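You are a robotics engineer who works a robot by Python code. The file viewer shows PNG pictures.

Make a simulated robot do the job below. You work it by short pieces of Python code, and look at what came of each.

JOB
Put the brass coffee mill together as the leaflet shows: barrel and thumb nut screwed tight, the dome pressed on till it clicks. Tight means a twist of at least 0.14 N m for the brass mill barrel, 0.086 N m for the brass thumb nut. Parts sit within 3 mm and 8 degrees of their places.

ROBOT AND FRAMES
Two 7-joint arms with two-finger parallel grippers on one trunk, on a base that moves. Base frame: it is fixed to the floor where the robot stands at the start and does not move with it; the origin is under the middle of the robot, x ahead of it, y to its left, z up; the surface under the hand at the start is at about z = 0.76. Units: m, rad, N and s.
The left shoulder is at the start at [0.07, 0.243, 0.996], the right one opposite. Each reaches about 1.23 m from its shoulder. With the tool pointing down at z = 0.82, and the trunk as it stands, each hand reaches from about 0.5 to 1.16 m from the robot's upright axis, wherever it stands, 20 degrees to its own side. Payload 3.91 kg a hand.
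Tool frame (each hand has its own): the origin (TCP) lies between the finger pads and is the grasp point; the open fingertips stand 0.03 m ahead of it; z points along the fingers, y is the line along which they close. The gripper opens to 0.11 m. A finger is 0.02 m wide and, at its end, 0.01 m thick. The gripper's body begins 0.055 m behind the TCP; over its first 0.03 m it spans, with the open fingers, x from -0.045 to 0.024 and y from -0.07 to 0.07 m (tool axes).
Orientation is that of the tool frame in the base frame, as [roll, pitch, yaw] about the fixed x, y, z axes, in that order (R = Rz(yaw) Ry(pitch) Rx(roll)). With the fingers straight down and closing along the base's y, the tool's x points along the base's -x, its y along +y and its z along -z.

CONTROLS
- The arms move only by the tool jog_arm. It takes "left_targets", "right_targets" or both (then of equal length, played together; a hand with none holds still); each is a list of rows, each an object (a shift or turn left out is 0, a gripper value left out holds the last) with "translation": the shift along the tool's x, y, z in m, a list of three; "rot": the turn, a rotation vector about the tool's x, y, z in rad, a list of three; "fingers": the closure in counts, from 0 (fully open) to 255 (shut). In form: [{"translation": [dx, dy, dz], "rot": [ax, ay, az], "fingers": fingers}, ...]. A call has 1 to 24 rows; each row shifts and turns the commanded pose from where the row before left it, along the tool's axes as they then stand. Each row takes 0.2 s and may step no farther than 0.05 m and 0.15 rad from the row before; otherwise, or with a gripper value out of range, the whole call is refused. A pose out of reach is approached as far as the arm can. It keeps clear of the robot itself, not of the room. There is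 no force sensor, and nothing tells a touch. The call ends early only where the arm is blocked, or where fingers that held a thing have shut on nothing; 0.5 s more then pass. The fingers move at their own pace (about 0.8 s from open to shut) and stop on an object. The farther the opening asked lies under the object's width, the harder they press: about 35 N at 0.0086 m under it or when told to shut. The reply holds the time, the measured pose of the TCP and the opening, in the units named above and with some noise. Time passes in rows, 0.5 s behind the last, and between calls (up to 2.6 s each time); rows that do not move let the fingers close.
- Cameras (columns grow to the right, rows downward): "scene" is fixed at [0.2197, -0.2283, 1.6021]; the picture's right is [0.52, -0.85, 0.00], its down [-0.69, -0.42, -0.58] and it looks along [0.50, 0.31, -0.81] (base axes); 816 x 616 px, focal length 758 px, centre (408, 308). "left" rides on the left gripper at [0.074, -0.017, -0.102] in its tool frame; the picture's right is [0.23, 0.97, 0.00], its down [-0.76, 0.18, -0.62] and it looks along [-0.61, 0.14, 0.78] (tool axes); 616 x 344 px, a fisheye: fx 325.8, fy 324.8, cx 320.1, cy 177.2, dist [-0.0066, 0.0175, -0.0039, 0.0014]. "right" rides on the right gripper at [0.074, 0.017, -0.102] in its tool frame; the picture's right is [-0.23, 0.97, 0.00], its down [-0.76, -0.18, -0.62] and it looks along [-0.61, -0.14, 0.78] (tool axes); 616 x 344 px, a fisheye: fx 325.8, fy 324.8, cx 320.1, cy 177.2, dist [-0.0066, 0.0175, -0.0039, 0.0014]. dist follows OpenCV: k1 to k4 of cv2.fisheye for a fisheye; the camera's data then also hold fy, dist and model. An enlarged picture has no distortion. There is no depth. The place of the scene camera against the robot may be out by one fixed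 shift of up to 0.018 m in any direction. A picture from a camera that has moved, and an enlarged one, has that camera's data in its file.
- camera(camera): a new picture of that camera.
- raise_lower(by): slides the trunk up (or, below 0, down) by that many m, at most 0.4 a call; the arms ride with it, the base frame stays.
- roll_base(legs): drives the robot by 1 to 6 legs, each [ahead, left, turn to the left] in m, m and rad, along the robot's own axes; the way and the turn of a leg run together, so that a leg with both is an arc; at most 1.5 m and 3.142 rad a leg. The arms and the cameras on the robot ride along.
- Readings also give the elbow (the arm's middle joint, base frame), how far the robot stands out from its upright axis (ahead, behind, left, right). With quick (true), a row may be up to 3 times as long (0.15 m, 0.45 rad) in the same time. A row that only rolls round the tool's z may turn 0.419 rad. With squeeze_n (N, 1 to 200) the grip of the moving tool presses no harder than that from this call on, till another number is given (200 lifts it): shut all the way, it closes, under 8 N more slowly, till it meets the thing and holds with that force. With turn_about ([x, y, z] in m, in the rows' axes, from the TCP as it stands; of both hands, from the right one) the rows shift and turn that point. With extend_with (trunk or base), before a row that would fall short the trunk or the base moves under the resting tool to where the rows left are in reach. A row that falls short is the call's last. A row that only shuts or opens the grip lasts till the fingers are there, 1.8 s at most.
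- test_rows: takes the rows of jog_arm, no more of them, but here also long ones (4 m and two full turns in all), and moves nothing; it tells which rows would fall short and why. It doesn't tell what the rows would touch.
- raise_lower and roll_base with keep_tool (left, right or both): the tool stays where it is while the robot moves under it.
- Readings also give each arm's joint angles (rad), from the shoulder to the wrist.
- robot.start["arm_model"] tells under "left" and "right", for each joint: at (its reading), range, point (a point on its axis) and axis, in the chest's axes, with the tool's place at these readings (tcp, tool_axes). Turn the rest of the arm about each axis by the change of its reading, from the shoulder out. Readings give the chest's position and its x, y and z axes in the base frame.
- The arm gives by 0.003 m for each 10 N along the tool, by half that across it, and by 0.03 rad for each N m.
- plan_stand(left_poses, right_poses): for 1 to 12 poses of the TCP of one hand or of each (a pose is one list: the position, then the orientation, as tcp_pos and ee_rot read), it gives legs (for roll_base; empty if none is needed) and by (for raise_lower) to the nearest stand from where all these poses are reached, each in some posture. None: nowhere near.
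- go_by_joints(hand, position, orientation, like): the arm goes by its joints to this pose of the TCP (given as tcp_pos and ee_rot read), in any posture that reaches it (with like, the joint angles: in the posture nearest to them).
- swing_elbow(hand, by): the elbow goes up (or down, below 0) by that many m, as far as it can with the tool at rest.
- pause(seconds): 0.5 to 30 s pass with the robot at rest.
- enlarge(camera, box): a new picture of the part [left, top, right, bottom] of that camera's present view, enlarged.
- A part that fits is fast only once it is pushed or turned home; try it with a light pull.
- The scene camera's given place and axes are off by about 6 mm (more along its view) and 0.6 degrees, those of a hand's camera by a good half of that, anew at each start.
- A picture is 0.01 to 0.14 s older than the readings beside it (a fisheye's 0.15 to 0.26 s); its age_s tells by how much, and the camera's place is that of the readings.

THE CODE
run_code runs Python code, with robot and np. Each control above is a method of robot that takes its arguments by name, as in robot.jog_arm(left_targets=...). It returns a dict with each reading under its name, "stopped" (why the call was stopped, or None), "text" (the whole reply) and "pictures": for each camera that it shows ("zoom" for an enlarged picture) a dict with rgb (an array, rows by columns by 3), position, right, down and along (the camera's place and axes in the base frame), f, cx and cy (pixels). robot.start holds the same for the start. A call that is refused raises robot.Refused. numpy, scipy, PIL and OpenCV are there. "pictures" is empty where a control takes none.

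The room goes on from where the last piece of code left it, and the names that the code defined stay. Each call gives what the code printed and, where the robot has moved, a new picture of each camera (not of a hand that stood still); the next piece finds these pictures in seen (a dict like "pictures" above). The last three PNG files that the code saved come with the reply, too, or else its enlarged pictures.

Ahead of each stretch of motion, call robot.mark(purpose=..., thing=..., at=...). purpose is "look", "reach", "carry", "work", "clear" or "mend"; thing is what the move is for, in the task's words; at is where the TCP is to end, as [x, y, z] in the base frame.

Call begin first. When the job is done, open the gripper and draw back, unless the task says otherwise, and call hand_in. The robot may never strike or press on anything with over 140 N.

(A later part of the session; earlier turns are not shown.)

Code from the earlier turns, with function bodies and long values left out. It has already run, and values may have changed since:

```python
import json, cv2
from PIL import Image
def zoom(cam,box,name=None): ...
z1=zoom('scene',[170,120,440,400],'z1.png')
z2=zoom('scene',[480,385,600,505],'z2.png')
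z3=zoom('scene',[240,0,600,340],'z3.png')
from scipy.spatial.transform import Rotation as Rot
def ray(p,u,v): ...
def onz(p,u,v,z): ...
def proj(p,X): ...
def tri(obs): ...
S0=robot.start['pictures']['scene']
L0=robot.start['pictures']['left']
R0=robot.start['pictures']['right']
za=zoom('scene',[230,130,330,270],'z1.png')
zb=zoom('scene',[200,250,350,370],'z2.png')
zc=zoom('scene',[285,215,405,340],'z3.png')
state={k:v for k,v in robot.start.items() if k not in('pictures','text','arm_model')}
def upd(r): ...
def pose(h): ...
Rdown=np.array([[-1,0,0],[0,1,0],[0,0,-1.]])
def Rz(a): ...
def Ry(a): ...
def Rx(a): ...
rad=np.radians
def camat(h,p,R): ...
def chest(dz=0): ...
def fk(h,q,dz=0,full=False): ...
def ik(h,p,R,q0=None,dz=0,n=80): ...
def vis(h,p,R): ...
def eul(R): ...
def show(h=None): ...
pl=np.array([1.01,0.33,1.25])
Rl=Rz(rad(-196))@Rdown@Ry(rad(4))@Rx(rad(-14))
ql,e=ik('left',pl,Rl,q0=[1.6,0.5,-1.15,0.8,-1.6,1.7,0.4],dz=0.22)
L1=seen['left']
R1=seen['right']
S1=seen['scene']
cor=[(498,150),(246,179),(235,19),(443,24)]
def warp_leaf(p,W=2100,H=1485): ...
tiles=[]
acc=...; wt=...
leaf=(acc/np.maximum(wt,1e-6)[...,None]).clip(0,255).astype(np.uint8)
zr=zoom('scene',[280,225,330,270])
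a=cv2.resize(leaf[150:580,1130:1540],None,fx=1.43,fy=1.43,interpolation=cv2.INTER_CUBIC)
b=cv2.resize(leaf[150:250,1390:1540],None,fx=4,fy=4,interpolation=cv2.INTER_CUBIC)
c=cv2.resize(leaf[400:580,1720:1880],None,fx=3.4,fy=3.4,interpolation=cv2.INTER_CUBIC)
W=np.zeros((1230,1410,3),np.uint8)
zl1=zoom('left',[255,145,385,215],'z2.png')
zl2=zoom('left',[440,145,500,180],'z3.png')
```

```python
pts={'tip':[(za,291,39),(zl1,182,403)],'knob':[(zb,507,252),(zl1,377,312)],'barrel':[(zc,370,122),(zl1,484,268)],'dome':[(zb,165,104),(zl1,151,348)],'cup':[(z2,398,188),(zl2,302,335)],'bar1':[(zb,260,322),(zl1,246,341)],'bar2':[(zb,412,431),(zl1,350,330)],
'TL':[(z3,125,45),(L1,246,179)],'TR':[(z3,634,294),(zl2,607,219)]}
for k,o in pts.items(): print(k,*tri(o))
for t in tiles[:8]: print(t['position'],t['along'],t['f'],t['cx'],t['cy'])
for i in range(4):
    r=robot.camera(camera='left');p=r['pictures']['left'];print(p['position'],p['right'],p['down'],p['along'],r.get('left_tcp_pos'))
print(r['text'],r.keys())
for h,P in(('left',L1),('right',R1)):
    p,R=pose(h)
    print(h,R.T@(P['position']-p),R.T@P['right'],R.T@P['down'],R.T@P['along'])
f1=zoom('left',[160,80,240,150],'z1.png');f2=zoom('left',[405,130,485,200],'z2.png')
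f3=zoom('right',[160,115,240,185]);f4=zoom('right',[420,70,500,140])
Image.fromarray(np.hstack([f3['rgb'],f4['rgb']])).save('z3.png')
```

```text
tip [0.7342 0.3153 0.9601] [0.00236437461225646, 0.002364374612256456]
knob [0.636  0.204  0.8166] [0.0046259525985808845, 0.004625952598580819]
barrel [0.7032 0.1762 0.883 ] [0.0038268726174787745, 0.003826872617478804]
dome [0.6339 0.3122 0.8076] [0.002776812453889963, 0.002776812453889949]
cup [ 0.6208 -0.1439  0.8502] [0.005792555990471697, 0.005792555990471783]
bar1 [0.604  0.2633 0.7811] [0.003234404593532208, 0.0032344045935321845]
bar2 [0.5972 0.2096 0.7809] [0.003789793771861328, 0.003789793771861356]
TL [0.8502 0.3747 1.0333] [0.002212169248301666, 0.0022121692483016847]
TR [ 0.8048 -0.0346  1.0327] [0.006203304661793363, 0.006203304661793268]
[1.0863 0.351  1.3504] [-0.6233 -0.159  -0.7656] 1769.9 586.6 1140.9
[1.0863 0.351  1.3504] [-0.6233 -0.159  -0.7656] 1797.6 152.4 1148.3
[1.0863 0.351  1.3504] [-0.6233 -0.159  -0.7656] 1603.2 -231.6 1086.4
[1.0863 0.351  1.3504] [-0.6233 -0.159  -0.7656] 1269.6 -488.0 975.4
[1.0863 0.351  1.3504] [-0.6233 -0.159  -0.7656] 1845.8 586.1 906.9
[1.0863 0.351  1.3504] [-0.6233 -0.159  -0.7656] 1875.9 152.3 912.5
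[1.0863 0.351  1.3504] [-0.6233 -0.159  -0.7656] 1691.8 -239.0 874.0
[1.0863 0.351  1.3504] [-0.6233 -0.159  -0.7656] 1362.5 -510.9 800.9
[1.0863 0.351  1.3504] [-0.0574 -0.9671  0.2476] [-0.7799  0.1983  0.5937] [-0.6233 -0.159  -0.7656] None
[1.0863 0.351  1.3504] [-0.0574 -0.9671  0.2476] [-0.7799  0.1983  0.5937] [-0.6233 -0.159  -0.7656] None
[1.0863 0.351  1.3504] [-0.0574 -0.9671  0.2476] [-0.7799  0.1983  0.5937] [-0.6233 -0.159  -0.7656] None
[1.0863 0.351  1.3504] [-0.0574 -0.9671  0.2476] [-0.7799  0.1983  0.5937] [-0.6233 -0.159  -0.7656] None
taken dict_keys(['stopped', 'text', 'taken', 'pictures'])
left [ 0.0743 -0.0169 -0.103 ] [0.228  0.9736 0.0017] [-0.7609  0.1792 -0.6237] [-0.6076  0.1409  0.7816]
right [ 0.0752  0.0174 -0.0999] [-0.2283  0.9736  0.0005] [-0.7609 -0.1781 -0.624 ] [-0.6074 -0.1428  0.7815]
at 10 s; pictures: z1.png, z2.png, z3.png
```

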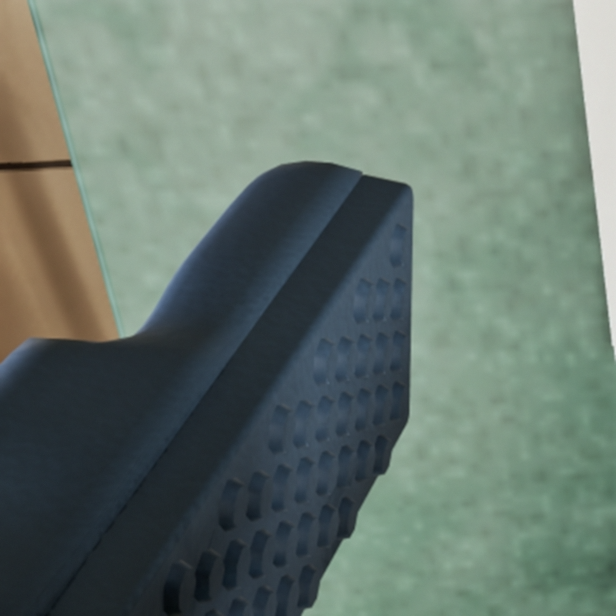

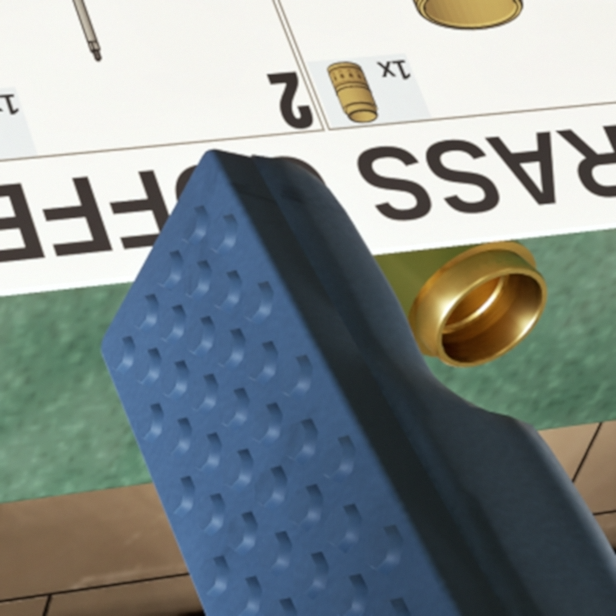

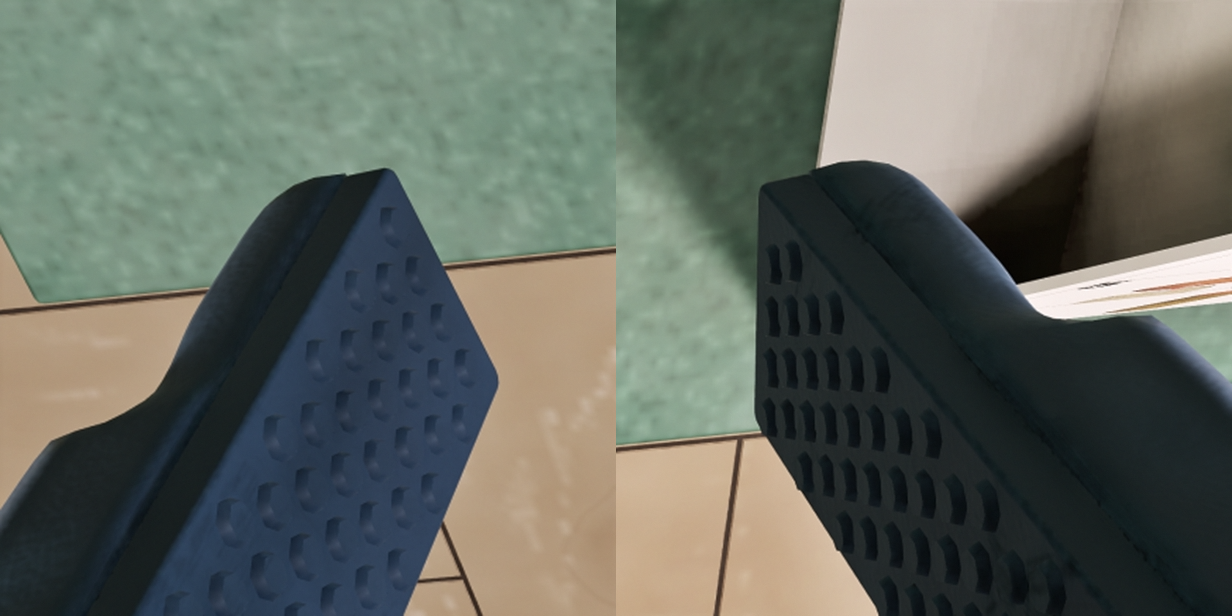

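```python
def ortho(M):
    U,_,V=np.linalg.svd(M);return U@V
MNT={'left':(np.array([0.074,-0.017,-0.102]),ortho(np.array([[0.2282,0.9736,0],[-0.7605,0.1783,-0.6243],[-0.6078,0.1425,0.7812]]).T)),
     'right':(np.array([0.074,0.017,-0.102]),ortho(np.array([[-0.2282,0.9736,0],[-0.7605,-0.1783,-0.6243],[-0.6078,-0.1425,0.7812]]).T))}
def toolpose(h,P):
    C=ortho(np.array([P['right'],P['down'],P['along']]).T);R=C@MNT[h][1].T
    return np.array(P['position'])-R@MNT[h][0],R
FO={'left':[(f1,412,186,0.01,-1),(f1,409,420,-0.01,-1),(f2,210,149,0.01,1),(f2,102,350,-0.01,1)],'right':[(f3,390,168,0.01,-1),(f3,499,381,-0.01,-1),(f4,145,185,0.01,1),(f4,139,420,-0.01,1)]}
for h in FO:
    for P,u,v,x,s in FO[h]:
        p,R=toolpose(h,P);o,d=ray(P,u,v);o=R.T@(o-p);d=R.T@d
        print(h,o+d*(s*0.055-o[1])/d[1],o+d*(0.03-o[2])/d[2])
    print(p,eul(R),state[h+'_tcp_pos'],state[h+'_ee_rot'])
for h,P in(('left',L0),('right',R0)):
    p,R=toolpose(h,P);print(p,np.array(eul(R)),robot.start[h+'_tcp_pos'],robot.start[h+'_ee_rot'])
zs1=zoom('scene',[690,60,790,160],'z1.png')
zr1=zoom('right',[440,0,616,110],'z2.png')
zcup=zoom('scene',[505,398,568,448],'z3.png')
```

```text
left [ 0.0003 -0.055   0.0435] [ 0.0071 -0.0515  0.03  ]
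left [-0.0204 -0.055   0.0437] [-0.0115 -0.0514  0.03  ]
left [0.0085 0.055  0.0266] [0.0068 0.0569 0.03  ]
left [-0.0099  0.055   0.0265] [-0.0123  0.057   0.03  ]
[1.0105 0.3303 1.2504] [2.900849315768416, -0.07039904231350236, -0.2791916855118688] [1.0102, 0.33, 1.2495] [2.899, -0.07, -0.279]
right [ 0.0109 -0.055   0.035 ] [ 0.0132 -0.0524  0.03  ]
right [-0.0086 -0.055   0.0347] [-0.0057 -0.0525  0.03  ]
right [0.0158 0.055  0.0227] [0.0124 0.0572 0.03  ]
right [-0.0026  0.055   0.0234] [-0.0067  0.057   0.03  ]
[ 0.6913 -0.2611  1.2462] [-3.1406143031085065, -0.0035679191520057163, -3.141059353253029] [0.6926, -0.2614, 1.2483] [-3.141, -0.003, -3.141]
[0.7717 0.3937 1.0257] [-3.1401 -0.0016 -3.1409] [0.7713, 0.3945, 1.0266] [3.14, -0.003, -3.14]
[ 0.6906 -0.2596  1.0268] [-3.141  -0.0027  3.1414] [0.6921, -0.2608, 1.0273] [-3.141, -0.003, -3.141]
at 10 s; pictures: z1.png, z2.png, z3.png
```

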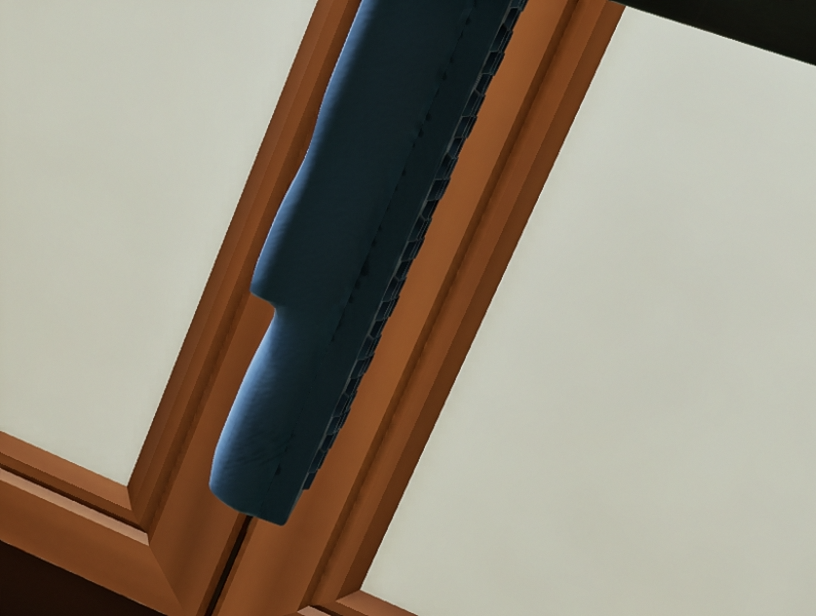

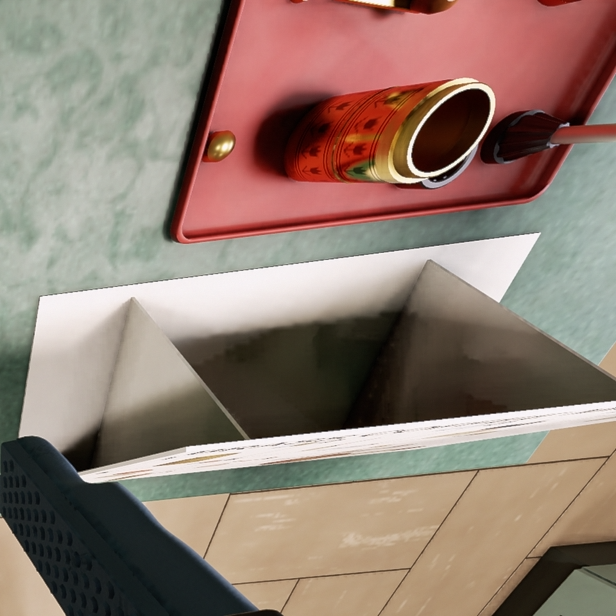

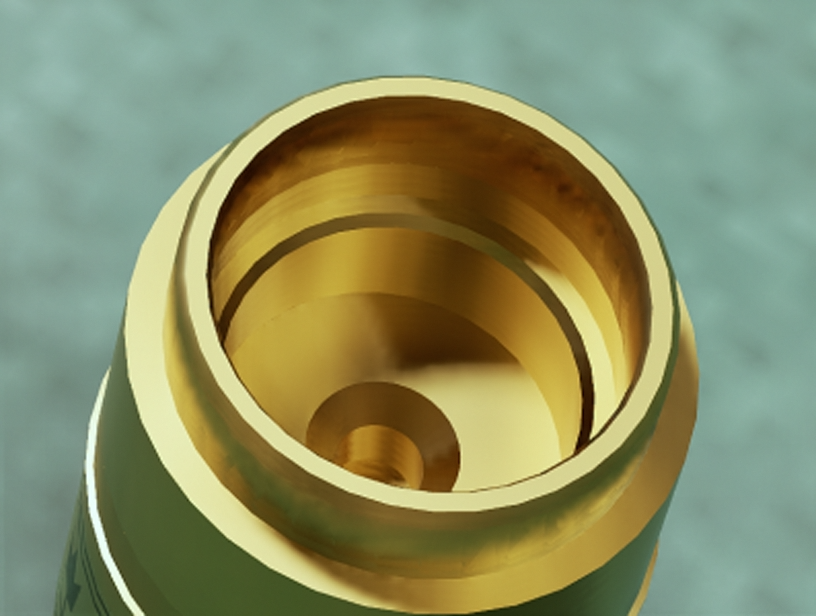

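```python
from scipy.optimize import least_squares
for P in [S0,S1,z1,z2,z3,za,zb,zc,zr,zs1,zcup]: P['cam']='scene'
for P in [L0,L1,zl1,zl2,f1,f2]+tiles: P['cam']='left'
for P in [R0,R1,zr1,f3,f4]: P['cam']='right'
def zoom(cam,box,name=None):
    r=robot.enlarge(camera=cam,box=[int(round(b)) for b in box]);p=r['pictures']['zoom'];p['cam']=cam
    if name: Image.fromarray(p['rgb']).save(name)
    return p
def snap(cam):
    p=robot.camera(camera=cam)['pictures'][cam];p['cam']=cam;return p
CAL={'scene':np.zeros(6),'left':np.zeros(6),'right':np.zeros(6)}
def cc(P,cal=None):
    c=(cal or CAL)[P['cam']]
    if '_C' not in P: P['_C']=ortho(np.array([P['right'],P['down'],P['along']]).T)
    C=P['_C'];Q=dict(P);Q['position']=np.array(P['position'])+C@c[:3];C2=C@Rot.from_rotvec(c[3:]).as_matrix()
    Q['right'],Q['down'],Q['along']=C2.T;return Q
OBS=dict(pts)
OBS['barrel'].append((zr1,451,131));OBS['TR'].append((zr1,187,447))
OBS['NL']=[(za,374,259),(zr1,541,233),(L0,305,52)];OBS['NR']=[(z3,556,589),(zr1,39,297),(R0,507,50)]
OBS['gL']=[(za,575,348),(zr1,429,260),(L0,234,41)];OBS['gR']=[(z3,472,525),(zr1,133,297),(L0,64,6),(R0,556,61)]
KNOWN=[] # (picture,u,v,world point,sigma m)
for h in FO:
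    for P,u,v,x,s in FO[h]:
        p,R=toolpose(h,P);KNOWN.append((P,u,v,p+R@np.array([x*0.97,s*0.0555,0.03]),0.0002))
p,R=toolpose('right',R1);KNOWN.append((zs1,284,525,p+R@np.array([0.0097,0.0555,0.03]),0.0007))
def BA(verbose=True):
    names=list(OBS);X0=[tri([(cc(P),u,v) for P,u,v in OBS[n]])[0] for n in names]
    def res(x,pr=False):
        cal={'scene':x[:6],'left':x[6:12],'right':x[12:18]};out=[];ch={}
        def one(P,u,v,X,s0):
            if id(P) not in ch: ch[id(P)]=cc(P,cal)
            Q=ch[id(P)];d=np.linalg.norm(X-Q['position']);e=(proj(Q,X)[0]-[u,v])*d/P['f']
            out.extend(e/np.hypot(s0,1.0*d/P['f']));return np.round(e*1000,1)
        for i,n in enumerate(names):
            X=x[18+3*i:21+3*i];es=[(P['cam'][0],one(P,u,v,X,0.0003)) for P,u,v in OBS[n]]
            if pr: print(n,X,' '.join(f'{a}{b}' for a,b in es))
        es=[(P['cam'][0],one(P,u,v,X,s)) for P,u,v,X,s in KNOWN]
        if pr: print('known',' '.join(f'{a}{b}' for a,b in es))
        out.extend(x[:3]/0.01);out.extend(x[3:6]/0.008)
        for k in(6,12): out.extend(x[k:k+3]/0.003);out.extend(x[k+3:k+6]/0.005)
        return np.array(out)
    x0=np.r_[CAL['scene'],CAL['left'],CAL['right'],np.ravel(X0)]
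    s=least_squares(res,x0,loss='soft_l1',f_scale=2,x_scale=0.001)
    CAL.update(scene=s.x[:6],left=s.x[6:12],right=s.x[12:18])
    if verbose: res(s.x,True)
    print(CAL);return {n:s.x[18+3*i:21+3*i] for i,n in enumerate(names)}
PT=BA()
def circ(c,r,n=90,a0=0,a1=360):
    a=rad(np.linspace(a0,a1,n));return np.array(c)+r*np.stack([np.cos(a),np.sin(a),0*a],1)
def overlay(P,curves,name=None,col=(0,255,255),gamma=1):
    im=(255*(P['rgb']/255.)**gamma).astype(np.uint8).copy();Q=cc(P)
    for cv in curves:
        for u,v in proj(Q,cv):
            if 0<=u<im.shape[1] and 0<=v<im.shape[0]: cv2.circle(im,(int(round(u*16)),int(round(v*16))),14,col,-1,cv2.LINE_AA,4)
    if name: Image.fromarray(im).save(name)
    return im
def circ_on(P,uv,z):
    X=np.array([onz(cc(P),u,v,z) for u,v in uv]);A=np.c_[2*X[:,:2],np.ones(len(X))];s=np.linalg.lstsq(A,(X[:,:2]**2).sum(1),rcond=None)[0]
    r=np.sqrt(s[2]+s[0]**2+s[1]**2);return np.array([s[0],s[1],z]),r,np.abs(np.linalg.norm(X[:,:2]-s[:2],axis=1)-r).max()
def rz_on(P,uv,xy,z0,r=None):
    def f(x): return [np.linalg.norm(onz(cc(P),u,v,x[0])[:2]-xy[:2])-(x[1] if r is None else r) for u,v in uv]
    s=least_squares(f,[z0,0.02] if r is None else [z0],x_scale=0.001,gtol=1e-15);return s.x,np.abs(s.fun).max()
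c,r,e=circ_on(zcup,[(410,76),(185,280),(673,310),(450,511),(260,120),(600,150)],PT['cup'][2]);print('cup top',c,r,e)
print('inner',rz_on(zcup,[(410,96),(208,280),(652,310),(450,492)],c,c[2]))
print('ledge in',rz_on(zcup,[(400,227),(226,338),(579,430),(520,275)],c,c[2]-.015))
print('ledge out',rz_on(zcup,[(400,213),(219,322),(593,415)],c,c[2]-.015))
print('csink',rz_on(zcup,[(378,381),(307,440),(460,460)],c,c[2]-.03))
print('hole',rz_on(zcup,[(380,425),(343,461),(423,468)],c,c[2]-.03))
print('shoulder',rz_on(zcup,[(125,330),(698,380),(420,615),(225,147)],c,c[2]-.01))
print('bottom',rz_on(z2,[(340,451),(290,432)],c,0.76,0.026))
```

```text
tip [0.7258 0.3185 0.9488] s[0. 0.] l[-0.  0.]
knob [0.6268 0.205  0.8032] s[-0.6 -0.1] l[ 1.  -0.9]
barrel [0.6947 0.1765 0.8707] s[-0.   0.1] l[-0.1  0.2] r[-0.   0.7]
dome [0.6246 0.316  0.7939] s[0.1 0. ] l[-0.1  0.1]
cup [ 0.6119 -0.1488  0.8377] s[ 0.4 -0.1] l[-0.5  0.3]
bar1 [0.5943 0.266  0.7672] s[0. 0.] l[-0.  0.]
bar2 [0.5873 0.2111 0.7671] s[-0.1 -0. ] l[ 0.1 -0.1]
TL [0.8444 0.3795 1.0223] s[-0.3 -0.1] l[ 0.6 -0.6]
TR [ 0.7987 -0.0389  1.0229] s[-0.4  0.9] l[0. 0.] r[0.2 1. ]
NL [0.8037 0.3822 0.7604] s[ 0.4 -0. ] r[ 0.4 -1.2] l[1.4 0.4]
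NR [ 0.7586 -0.0361  0.7608] s[-0. -0.] r[ 0.2 -0.6] r[-0.7  1.3]
gL [0.8048 0.2973 0.7611] s[ 0.2 -0.1] r[-0.  -0.5] l[ 0.9 -0.6]
gR [0.7779 0.0468 0.7614] s[-0.9 -0.3] r[-0.8  0.3] l[-0.9  0.3] r[-0.4 -0.7]
known l[-0.  0.] l[-0.1  0.3] l[ 0.1 -0.1] l[ 0.  -0.2] r[-0. -0.] r[0.1 0.1] r[-0.1 -0.1] r[0. 0.] s[ 0.1 -0. ]
{'scene': array([-0.0082,  0.0166, -0.0068,  0.0025,  0.0004,  0.0045]), 'left': array([-0.002 , -0.0016, -0.0055,  0.002 , -0.0005, -0.0016]), 'right': array([-0.0017,  0.0029,  0.0003, -0.0026,  0.0023, -0.0064])}
cup top [ 0.6119 -0.1486  0.8377] 0.022033622349939812 0.00016910584870687487
inner (array([0.8374, 0.02  ]), np.float64(0.00012080747076868154))
ledge in (array([0.8187, 0.0165]), np.float64(0.00012245919983117776))
ledge out (array([0.8194, 0.0175]), np.float64(7.835935697023469e-05))
csink (array([0.8057, 0.0071]), np.float64(0.00016120550483959828))
hole (array([0.8036, 0.0037]), np.float64(0.00043476758722646057))
shoulder (array([0.8251, 0.0261]), np.float64(8.822696668266822e-05))
bottom (array([0.7559]), np.float64(0.0001691641124066806))
at 10 s; pictures: none, as the robot has not moved
```

```python
def gam(P,g=0.5): return (255*(P['rgb']/255.)**g).astype(np.uint8)
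def save(name,*ims):
    H=max(i.shape[0] for i in ims);Image.fromarray(np.hstack([np.pad(i,((0,H-i.shape[0]),(0,0),(0,0))) for i in ims])).save(name)
zcone=zoom('scene',[245,208,305,253]);ztip=zoom('scene',[235,130,275,160]);zdome=zoom('scene',[201,259,261,304])
save('z1.png',gam(zcone,0.45));save('z2.png',ztip['rgb']);save('z3.png',zdome['rgb'])
for z in(0.783,0.786,0.789):
    c,r,e=circ_on(zr,[(436,103),(249,245),(420,381),(300,345),(560,135)],z);print('ring top',c,r,e,rz_on(zr,[(440,535),(330,503)],c,0.76,r),rz_on(zr,[(430,130),(289,245),(570,228),(425,342)],c,z))
c,r,e=circ_on(zc,[(370,56),(281,125),(459,120),(368,190)],PT['barrel'][2]);print('barrel top',c,r,e)
print(rz_on(zc,[(370,225),(272,155),(475,150)],c,0.86),rz_on(zc,[(395,455),(340,440)],c,0.76,0.026))
```

```text
ring top [0.7277 0.2597 0.783 ] 0.018916613475609252 6.257297113398952e-05 (array([0.758]), np.float64(0.00012512479864225726)) (array([0.7839, 0.0145]), np.float64(0.00020472028659395541))
ring top [0.7258 0.2578 0.786 ] 0.01884697639706192 6.2342623408429e-05 (array([0.761]), np.float64(0.00012466418187506018)) (array([0.7869, 0.0144]), np.float64(0.000203966654692243))
ring top [0.7238 0.256  0.789 ] 0.018777339318513404 6.211227569086902e-05 (array([0.7641]), np.float64(0.00012420356213796446)) (array([0.7899, 0.0144]), np.float64(0.00020321302714291535))
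barrel top [0.6948 0.1766 0.8707] 0.022815344776070477 4.1140965871627744e-05
(array([0.861 , 0.0263]), np.float64(0.00022006033213776977)) (array([0.7606]), np.float64(8.064505667766328e-05))
at 10 s; pictures: z1.png, z2.png, z3.png
```

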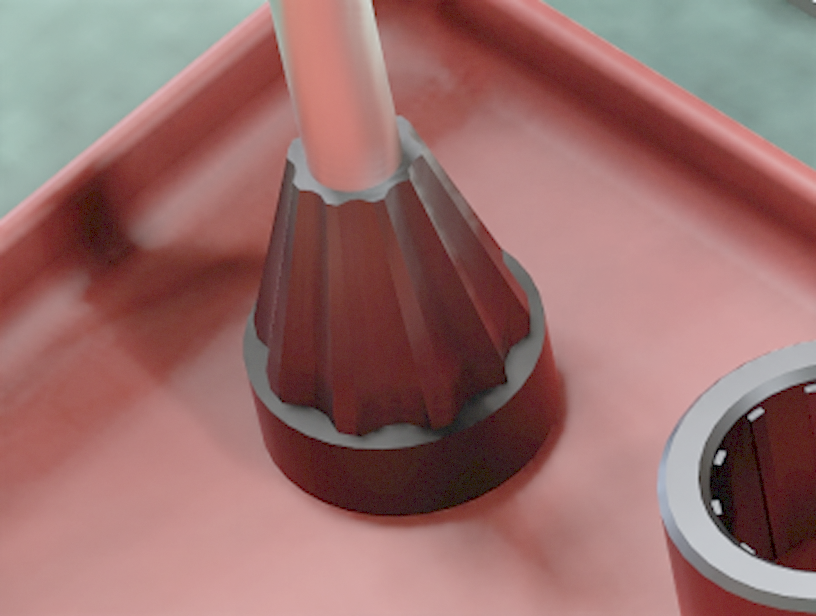

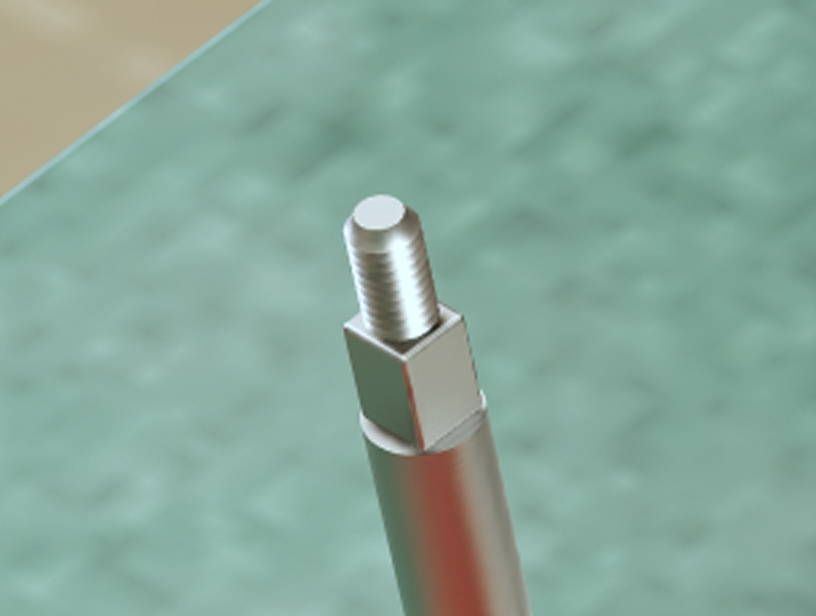

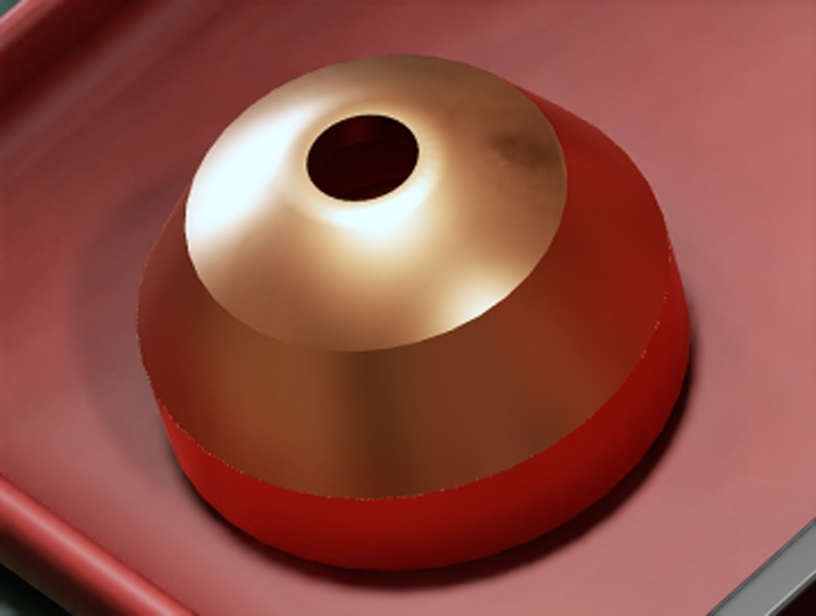

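```python
ZT=0.7603
c,r,e=circ_on(zcone,[(243,345),(546,315),(390,449),(503,250),(290,425)],0.770);print('puck',c,r,e,rz_on(zcone,[(400,516),(300,492)],c,0.76,r))
print('cone top',rz_on(zcone,[(287,155),(338,205),(378,201),(424,152),(400,117)],c,0.8))
t=PT['tip']
print('tip flat',rz_on(ztip,[(353,213),(405,210),(379,195),(379,229)],t,0.95))
print('thread',rz_on(ztip,[(343,232),(422,225),(383,256)],t,0.95))
print('square',rz_on(ztip,[(344,325),(406,361),(463,316)],t,0.94),[onz(cc(ztip),u,v,0.939) for u,v in [(344,325),(406,361),(463,316)]])
print('shoulder',rz_on(ztip,[(359,418),(487,404),(422,457)],t,0.93))
c,r,e=circ_on(zdome,[(306,163),(419,152),(366,114),(358,202)],PT['dome'][2]);print('dome hole',c,r,e)
print(rz_on(zdome,[(185,220),(567,185),(400,54),(355,351)],c,0.785),rz_on(zdome,[(137,320),(670,270),(370,498),(200,447)],c,0.77),rz_on(zdome,[(400,571),(250,535),(690,340)],c,0.76,0.026))
# motion helpers
CMD={'left':(pl.copy(),Rl.copy()),'right':toolpose('right',R1)}
def ori(az,tilt):  # tool x/fingers toward azimuth az, fingers tilted from straight down by tilt, camera on top
    return Rz(rad(az))@Ry(-rad(tilt))@np.diag([1.,-1,-1])
from scipy.ndimage import gaussian_filter1d
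def path(start,wps,v=0.042,w=0.13,n=None,smooth=0.6,ease=True):
    P=[start]+list(wps);seg=[max(np.linalg.norm(b[0]-a[0])/v,Rot.from_matrix(a[1].T@b[1]).magnitude()/w,1e-6) for a,b in zip(P,P[1:])]
    T=np.r_[0,np.cumsum(seg)];N=600;ts=np.linspace(0,T[-1],N)
    from scipy.spatial.transform import Slerp
    ps=np.stack([np.interp(ts,T,[p[0][k] for p in P]) for k in range(3)],1)
    qs=Slerp(T,Rot.from_matrix([p[1] for p in P]))(np.clip(ts,0,T[-1])).as_quat()
    for i in range(1,N):
        if qs[i]@qs[i-1]<0:qs[i]*=-1
    A=np.c_[ps,qs]
    if len(wps)>1 and smooth>0:
        sg=min(smooth*N/T[-1],N/5);E=np.vstack([2*A[0]-A[:0:-1],A,2*A[-1]-A[-2::-1]]);A=gaussian_filter1d(E,sg,axis=0)[N-1:2*N-1]
    if n is None: n=int(np.ceil(T[-1]+(2 if ease and T[-1]>1 else 0)))
    n=max(n,1);sp=np.ones(n)
    if ease and n>=4: sp[[0,-1]]=0.33;sp[[1,-2]]=0.72
    s=np.cumsum(sp)/sp.sum()*(N-1)
    B=np.stack([np.interp(s,np.arange(N),A[:,k]) for k in range(7)],1)
    return [(b[:3],Rot.from_quat(b[3:]).as_matrix()) for b in B]
def cnt(wd): return int(np.clip(round(255*(1-wd/0.11)),0,255))
def rows(start,ps,fing=None):
    out=[];a=start
    for i,b in enumerate(ps):
        r={'translation':(a[1].T@(b[0]-a[0])).tolist(),'rot':Rot.from_matrix(a[1].T@b[1]).as_rotvec().tolist()}
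        if fing and i in fing: r['fingers']=fing[i]
        out.append(r);a=b
    return out
def sim(h,ps,q=None,dz=0,every=3):
    for i,(p,R) in enumerate(ps):
        q,e=ik(h,p,R,q,dz)
        if i%every==0 or i==len(ps)-1: print(i,p,np.round(q,2),round(e,4),fk(h,q,dz,True)[2][3])
    return q
def run(left=None,right=None,fl=None,fr=None,quiet=False,**kw):
    n=max(len(left or []),len(right or []));pp={}
    for h,ps,f in(('left',left,fl),('right',right,fr)):
        if ps: ps=list(ps)+[ps[-1]]*(n-len(ps));pp[h]=(ps,rows(CMD[h],ps,f))
    for k in range(0,n,24):
        r=upd(robot.jog_arm(**{h+'_targets':v[1][k:k+24] for h,v in pp.items()},**kw))
        for h,v in pp.items(): CMD[h]=v[0][min(k+24,n)-1]
        if r['stopped']: print('STOPPED',r['text']);break
    if not quiet:
        for h in pp:
            p,R=pose(h);print(h,'at',p,'err',p-CMD[h][0],Rot.from_matrix(R@CMD[h][1].T).as_rotvec(),'w',state[h+'_width'],'q',state[h+'_joint angles'],'elb',state[h+'_elbow'])
    return r
CUP=np.array([0.6119,-0.1487,0.8377])
Rs=ori(-70,50);gs=np.array([0.7258,0.3185,0.905])
pre_s=gs-Rs[:,2]*0.075
pL=path(CMD['left'],[(np.array([0.78,0.36,1.16]),ori(-50,25)),(gs-Rs[:,2]*0.11+[0,0,0.03],ori(-68,47)),(pre_s,Rs)])
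Rc=ori(80,76);gc=np.array([CUP[0],CUP[1],0.802])
pre_c=gc-Rc[:,2]*0.085
pR=path(CMD['right'],[(np.array([0.61,-0.27,0.93]),ori(88,70)),(pre_c,Rc)])
print(len(pL),len(pR));sim('left',pL);sim('right',pR)
print(robot.test_rows(left_targets=rows(CMD['left'],pL))['text'])
print(robot.test_rows(right_targets=rows(CMD['right'],pR))['text'])
zch=zoom('left',[20,50,180,230],'z1.png');zch2=zoom('scene',[0,80,200,380],'z2.png')
```

```text
puck [0.7271 0.3195 0.77  ] 0.016077999727951015 7.037813995528636e-05 (array([0.759]), np.float64(0.0002412994290748073))
cone top (array([0.7981, 0.007 ]), np.float64(0.00018565431520484784))
tip flat (array([0.9487, 0.002 ]), np.float64(0.0003362883266762873))
thread (array([0.947 , 0.0031]), np.float64(0.00038736967953216734))
square (array([0.9375, 0.0047]), np.float64(0.0003015197337387218)) [array([0.7215, 0.3211, 0.939 ]), array([0.7208, 0.3143, 0.939 ]), array([0.7273, 0.3137, 0.939 ])]
shoulder (array([0.9277, 0.0051]), np.float64(0.0003418765784474493))
dome hole [0.6243 0.3158 0.7939] 0.005618966843870103 2.523889457874736e-05
(array([0.787, 0.019]), np.float64(4.948742116170357e-05)) (array([0.7729, 0.0268]), np.float64(0.00015448866705840975)) (array([0.7594]), np.float64(0.0006927150571521337))
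14 20
0 [0.9977 0.3316 1.2452] [ 1.67  0.59 -1.28  0.97 -1.46  1.79  0.11] 0.0 [0.5392 0.5145 1.2725]
3 [0.8965 0.3448 1.2056] [ 1.57  0.86 -1.23  1.45 -1.47  1.63  0.04] 0.0 [0.4556 0.6269 1.2262]
6 [0.7884 0.36   1.1581] [ 1.44  1.1  -1.18  1.82 -1.48  1.42 -0.14] 0.0 [0.35   0.708  1.1938]
9 [0.7266 0.3842 1.0606] [ 1.21  1.3  -1.16  1.95 -1.31  1.06 -0.52] 0.0 [0.2471 0.7532 1.1655]
12 [0.7043 0.378  0.965 ] [ 1.02  1.33 -1.18  1.93 -1.1   0.83 -0.91] 0.0 [0.221  0.7585 1.142 ]
13 [0.7061 0.3725 0.9532] [ 1.01  1.32 -1.19  1.93 -1.09  0.81 -0.93] 0.0002 [0.2252 0.7564 1.1362]
0 [ 0.6896 -0.2613  1.2393] [ 1.53  0.89 -1.08  1.92  1.74 -2.    1.11] 0.0 [ 0.4424 -0.6412  1.2153]
3 [ 0.6751 -0.2628  1.183 ] [ 1.41  0.95 -1.07  1.94  1.88 -1.86  1.34] 0.0 [ 0.4139 -0.6642  1.1777]
6 [ 0.6591 -0.2646  1.1209] [ 1.27  1.04 -1.05  1.96  2.01 -1.64  1.53] 0.0 [ 0.3694 -0.692   1.1413]
9 [ 0.6431 -0.2664  1.0588] [ 1.11  1.13 -1.04  1.99  2.13 -1.39  1.66] 0.0 [ 0.3161 -0.718   1.1144]
12 [ 0.6272 -0.2681  0.9967] [ 0.94  1.21 -1.05  2.02  2.26 -1.1   1.72] 0.0 [ 0.2626 -0.738   1.0982]
15 [ 0.6113 -0.2676  0.932 ] [ 0.75  1.26 -1.06  2.04  2.44 -0.82  1.69] 0.0 [ 0.2195 -0.749   1.0842]
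18 [ 0.599  -0.2346  0.8351] [ 0.55  1.19 -1.05  2.01  2.55 -0.6   1.49] 0.0 [ 0.2105 -0.7333  1.0272]
19 [ 0.5976 -0.2299  0.8226] [ 0.52  1.18 -1.05  2.    2.57 -0.58  1.46] 0.0 [ 0.2091 -0.7298  1.0174]
every row is in reach
every row is in reach
at 10 s; pictures: scene, z1.png, z2.png
```

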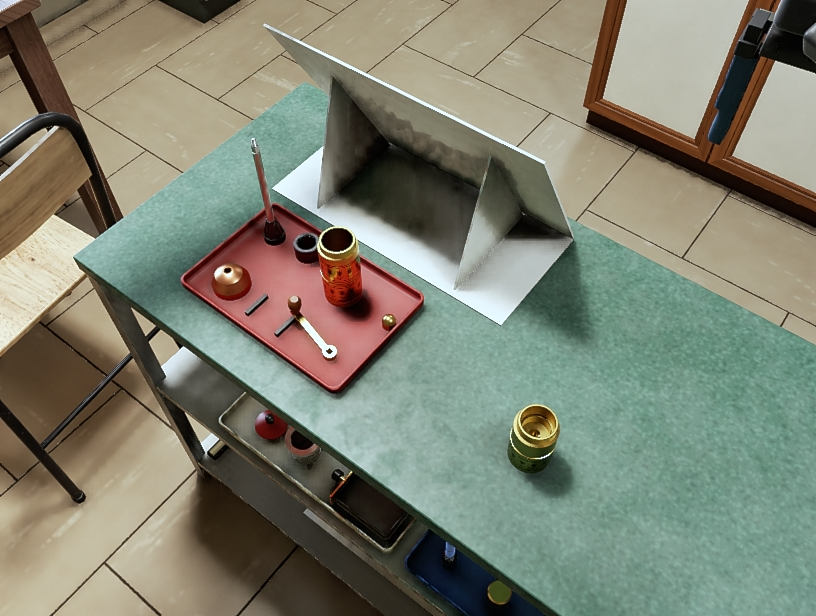

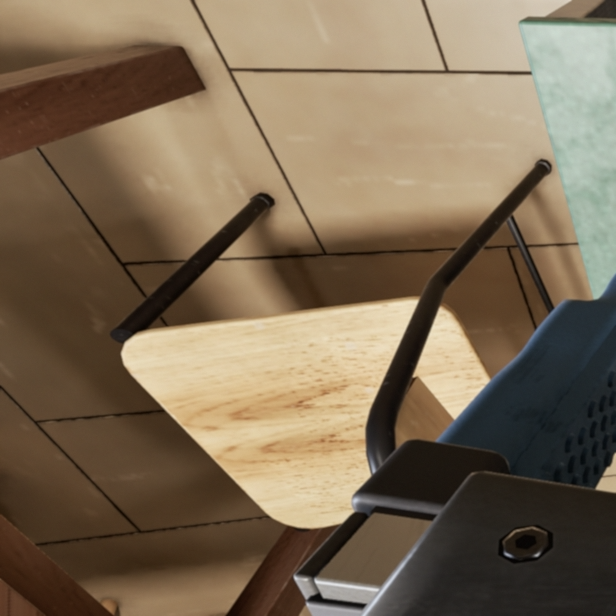

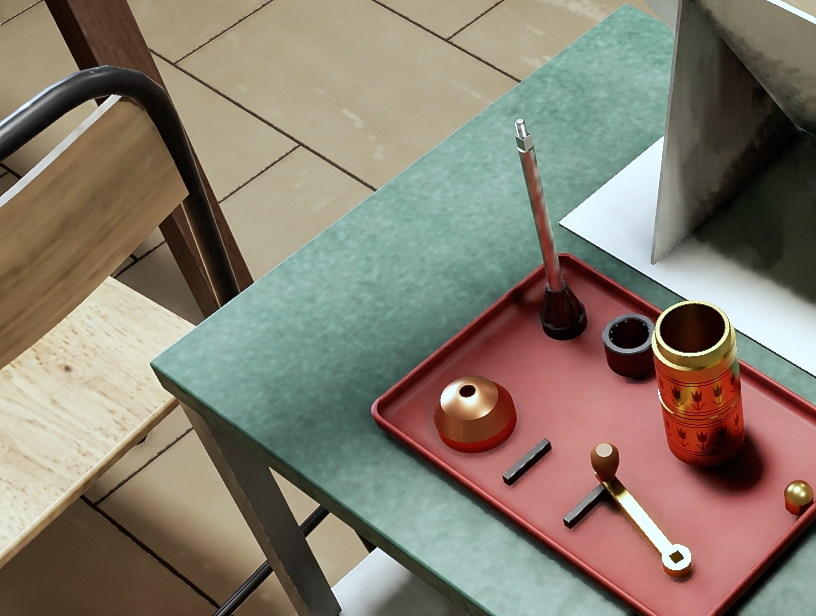

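```python
print('chair',tri([(cc(zch),378,430),(cc(zch2),130,80)]))
pL=path(CMD['left'],[(np.array([0.78,0.36,1.16]),ori(-50,25)),(gs-Rs[:,2]*0.11+[0,0,0.03],ori(-68,47)),(pre_s,Rs)],n=20)
robot.mark(purpose='reach',thing='shaft with cone burr (left hand) and brass cup (right hand)',at=gs.tolist())
r=run(left=pL,right=pR,fl={8:cnt(0.045)},fr={8:cnt(0.085)})
print(r['pictures'].keys())
for h in('left','right'):
    P=snap(h);p,R=toolpose(h,P);print(h,p-CMD[h][0],Rot.from_matrix(R@CMD[h][1].T).as_rotvec())
```

```text
chair (array([0.7407, 0.7458, 0.7776]), [0.008862857226555838, 0.008862857226555646])
left at [0.7075 0.372  0.9547] err [ 0.0014 -0.0005  0.0015] [-0.0021 -0.001   0.    ] w 0.0446 q [1.002, 1.318, -1.176, 1.934, -1.093, 0.813, -0.929] elb [0.2211, 0.7583, 1.1386]
right at [ 0.6011 -0.2281  0.8246] err [0.0035 0.0018 0.002 ] [ 0.0039 -0.004  -0.0025] w 0.0849 q [0.534, 1.18, -1.056, 2.005, 2.585, -0.576, 1.44] elb [0.2083, -0.7296, 1.0229]
dict_keys([])
left [0.0037 0.0005 0.001 ] [-0.0026 -0.0016 -0.0027]
right [0.0036 0.0013 0.0031] [ 0.0061 -0.0045 -0.0018]
at 15 s; pictures: scene, right, left
```

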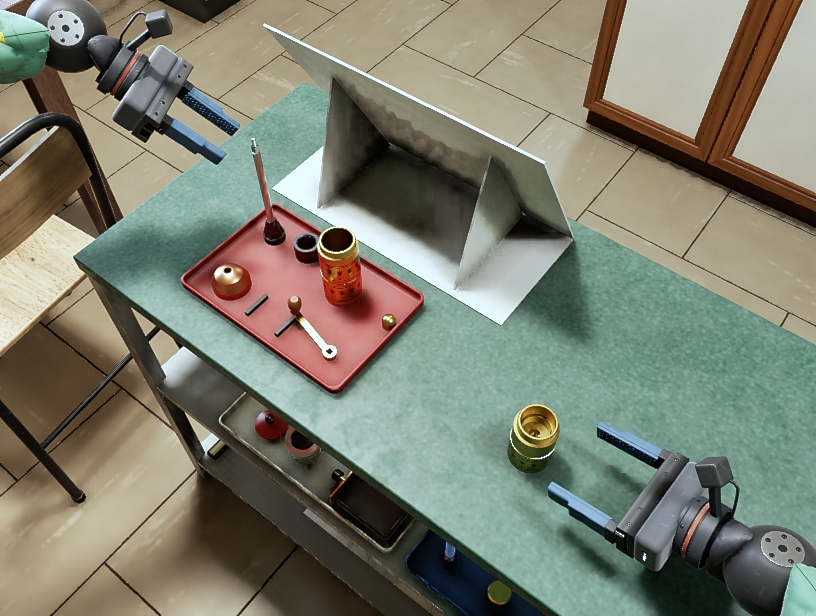

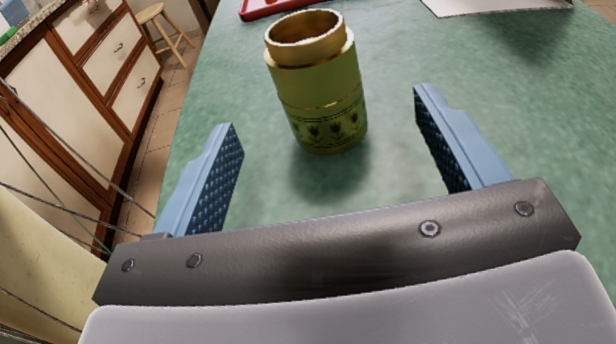

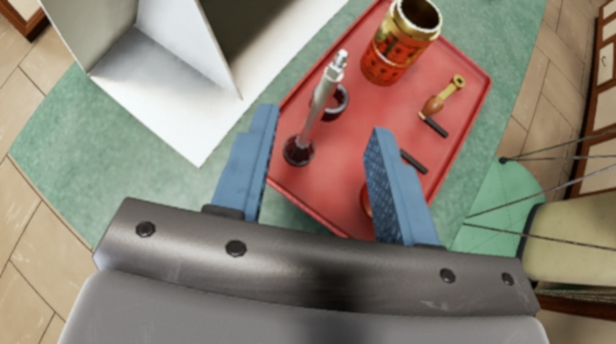

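```python
def chk():
    for h in('left','right'):
        P=snap(h);p,R=toolpose(h,P);print(h,p,'d',p-CMD[h][0],Rot.from_matrix(R@CMD[h][1].T).as_rotvec())
for h in('left','right'):
    p,R=toolpose(h,seen[h]);print(h,p-CMD[h][0],Rot.from_matrix(R@CMD[h][1].T).as_rotvec())
chk();chk()
L2=snap('left');R2=snap('right')
l2a=zoom('left',[280,40,370,170]);l2b=zoom('left',[355,0,495,140]);l2c=zoom('left',[180,85,280,175])
r2a=zoom('right',[250,0,380,160]);r2b=zoom('right',[400,0,500,130])
s2a=zoom('scene',[170,95,270,170]);s2b=zoom('scene',[500,400,640,505])
save('z1.png',l2a['rgb'],l2b['rgb']);save('z2.png',r2a['rgb'],l2c['rgb']);save('z3.png',s2a['rgb'],s2b['rgb'])
```

```text
left [0.0037 0.0005 0.001 ] [-0.0026 -0.0016 -0.0027]
right [0.0036 0.0013 0.0031] [ 0.0061 -0.0045 -0.0018]
left [0.7099 0.373  0.9542] d [0.0037 0.0005 0.001 ] [-0.0026 -0.0016 -0.0027]
right [ 0.6012 -0.2286  0.8256] d [0.0036 0.0013 0.0031] [ 0.0061 -0.0045 -0.0018]
left [0.7099 0.373  0.9542] d [0.0037 0.0005 0.001 ] [-0.0026 -0.0016 -0.0027]
right [ 0.6012 -0.2286  0.8256] d [0.0036 0.0013 0.0031] [ 0.0061 -0.0045 -0.0018]
at 15 s; pictures: z1.png, z2.png, z3.png
```

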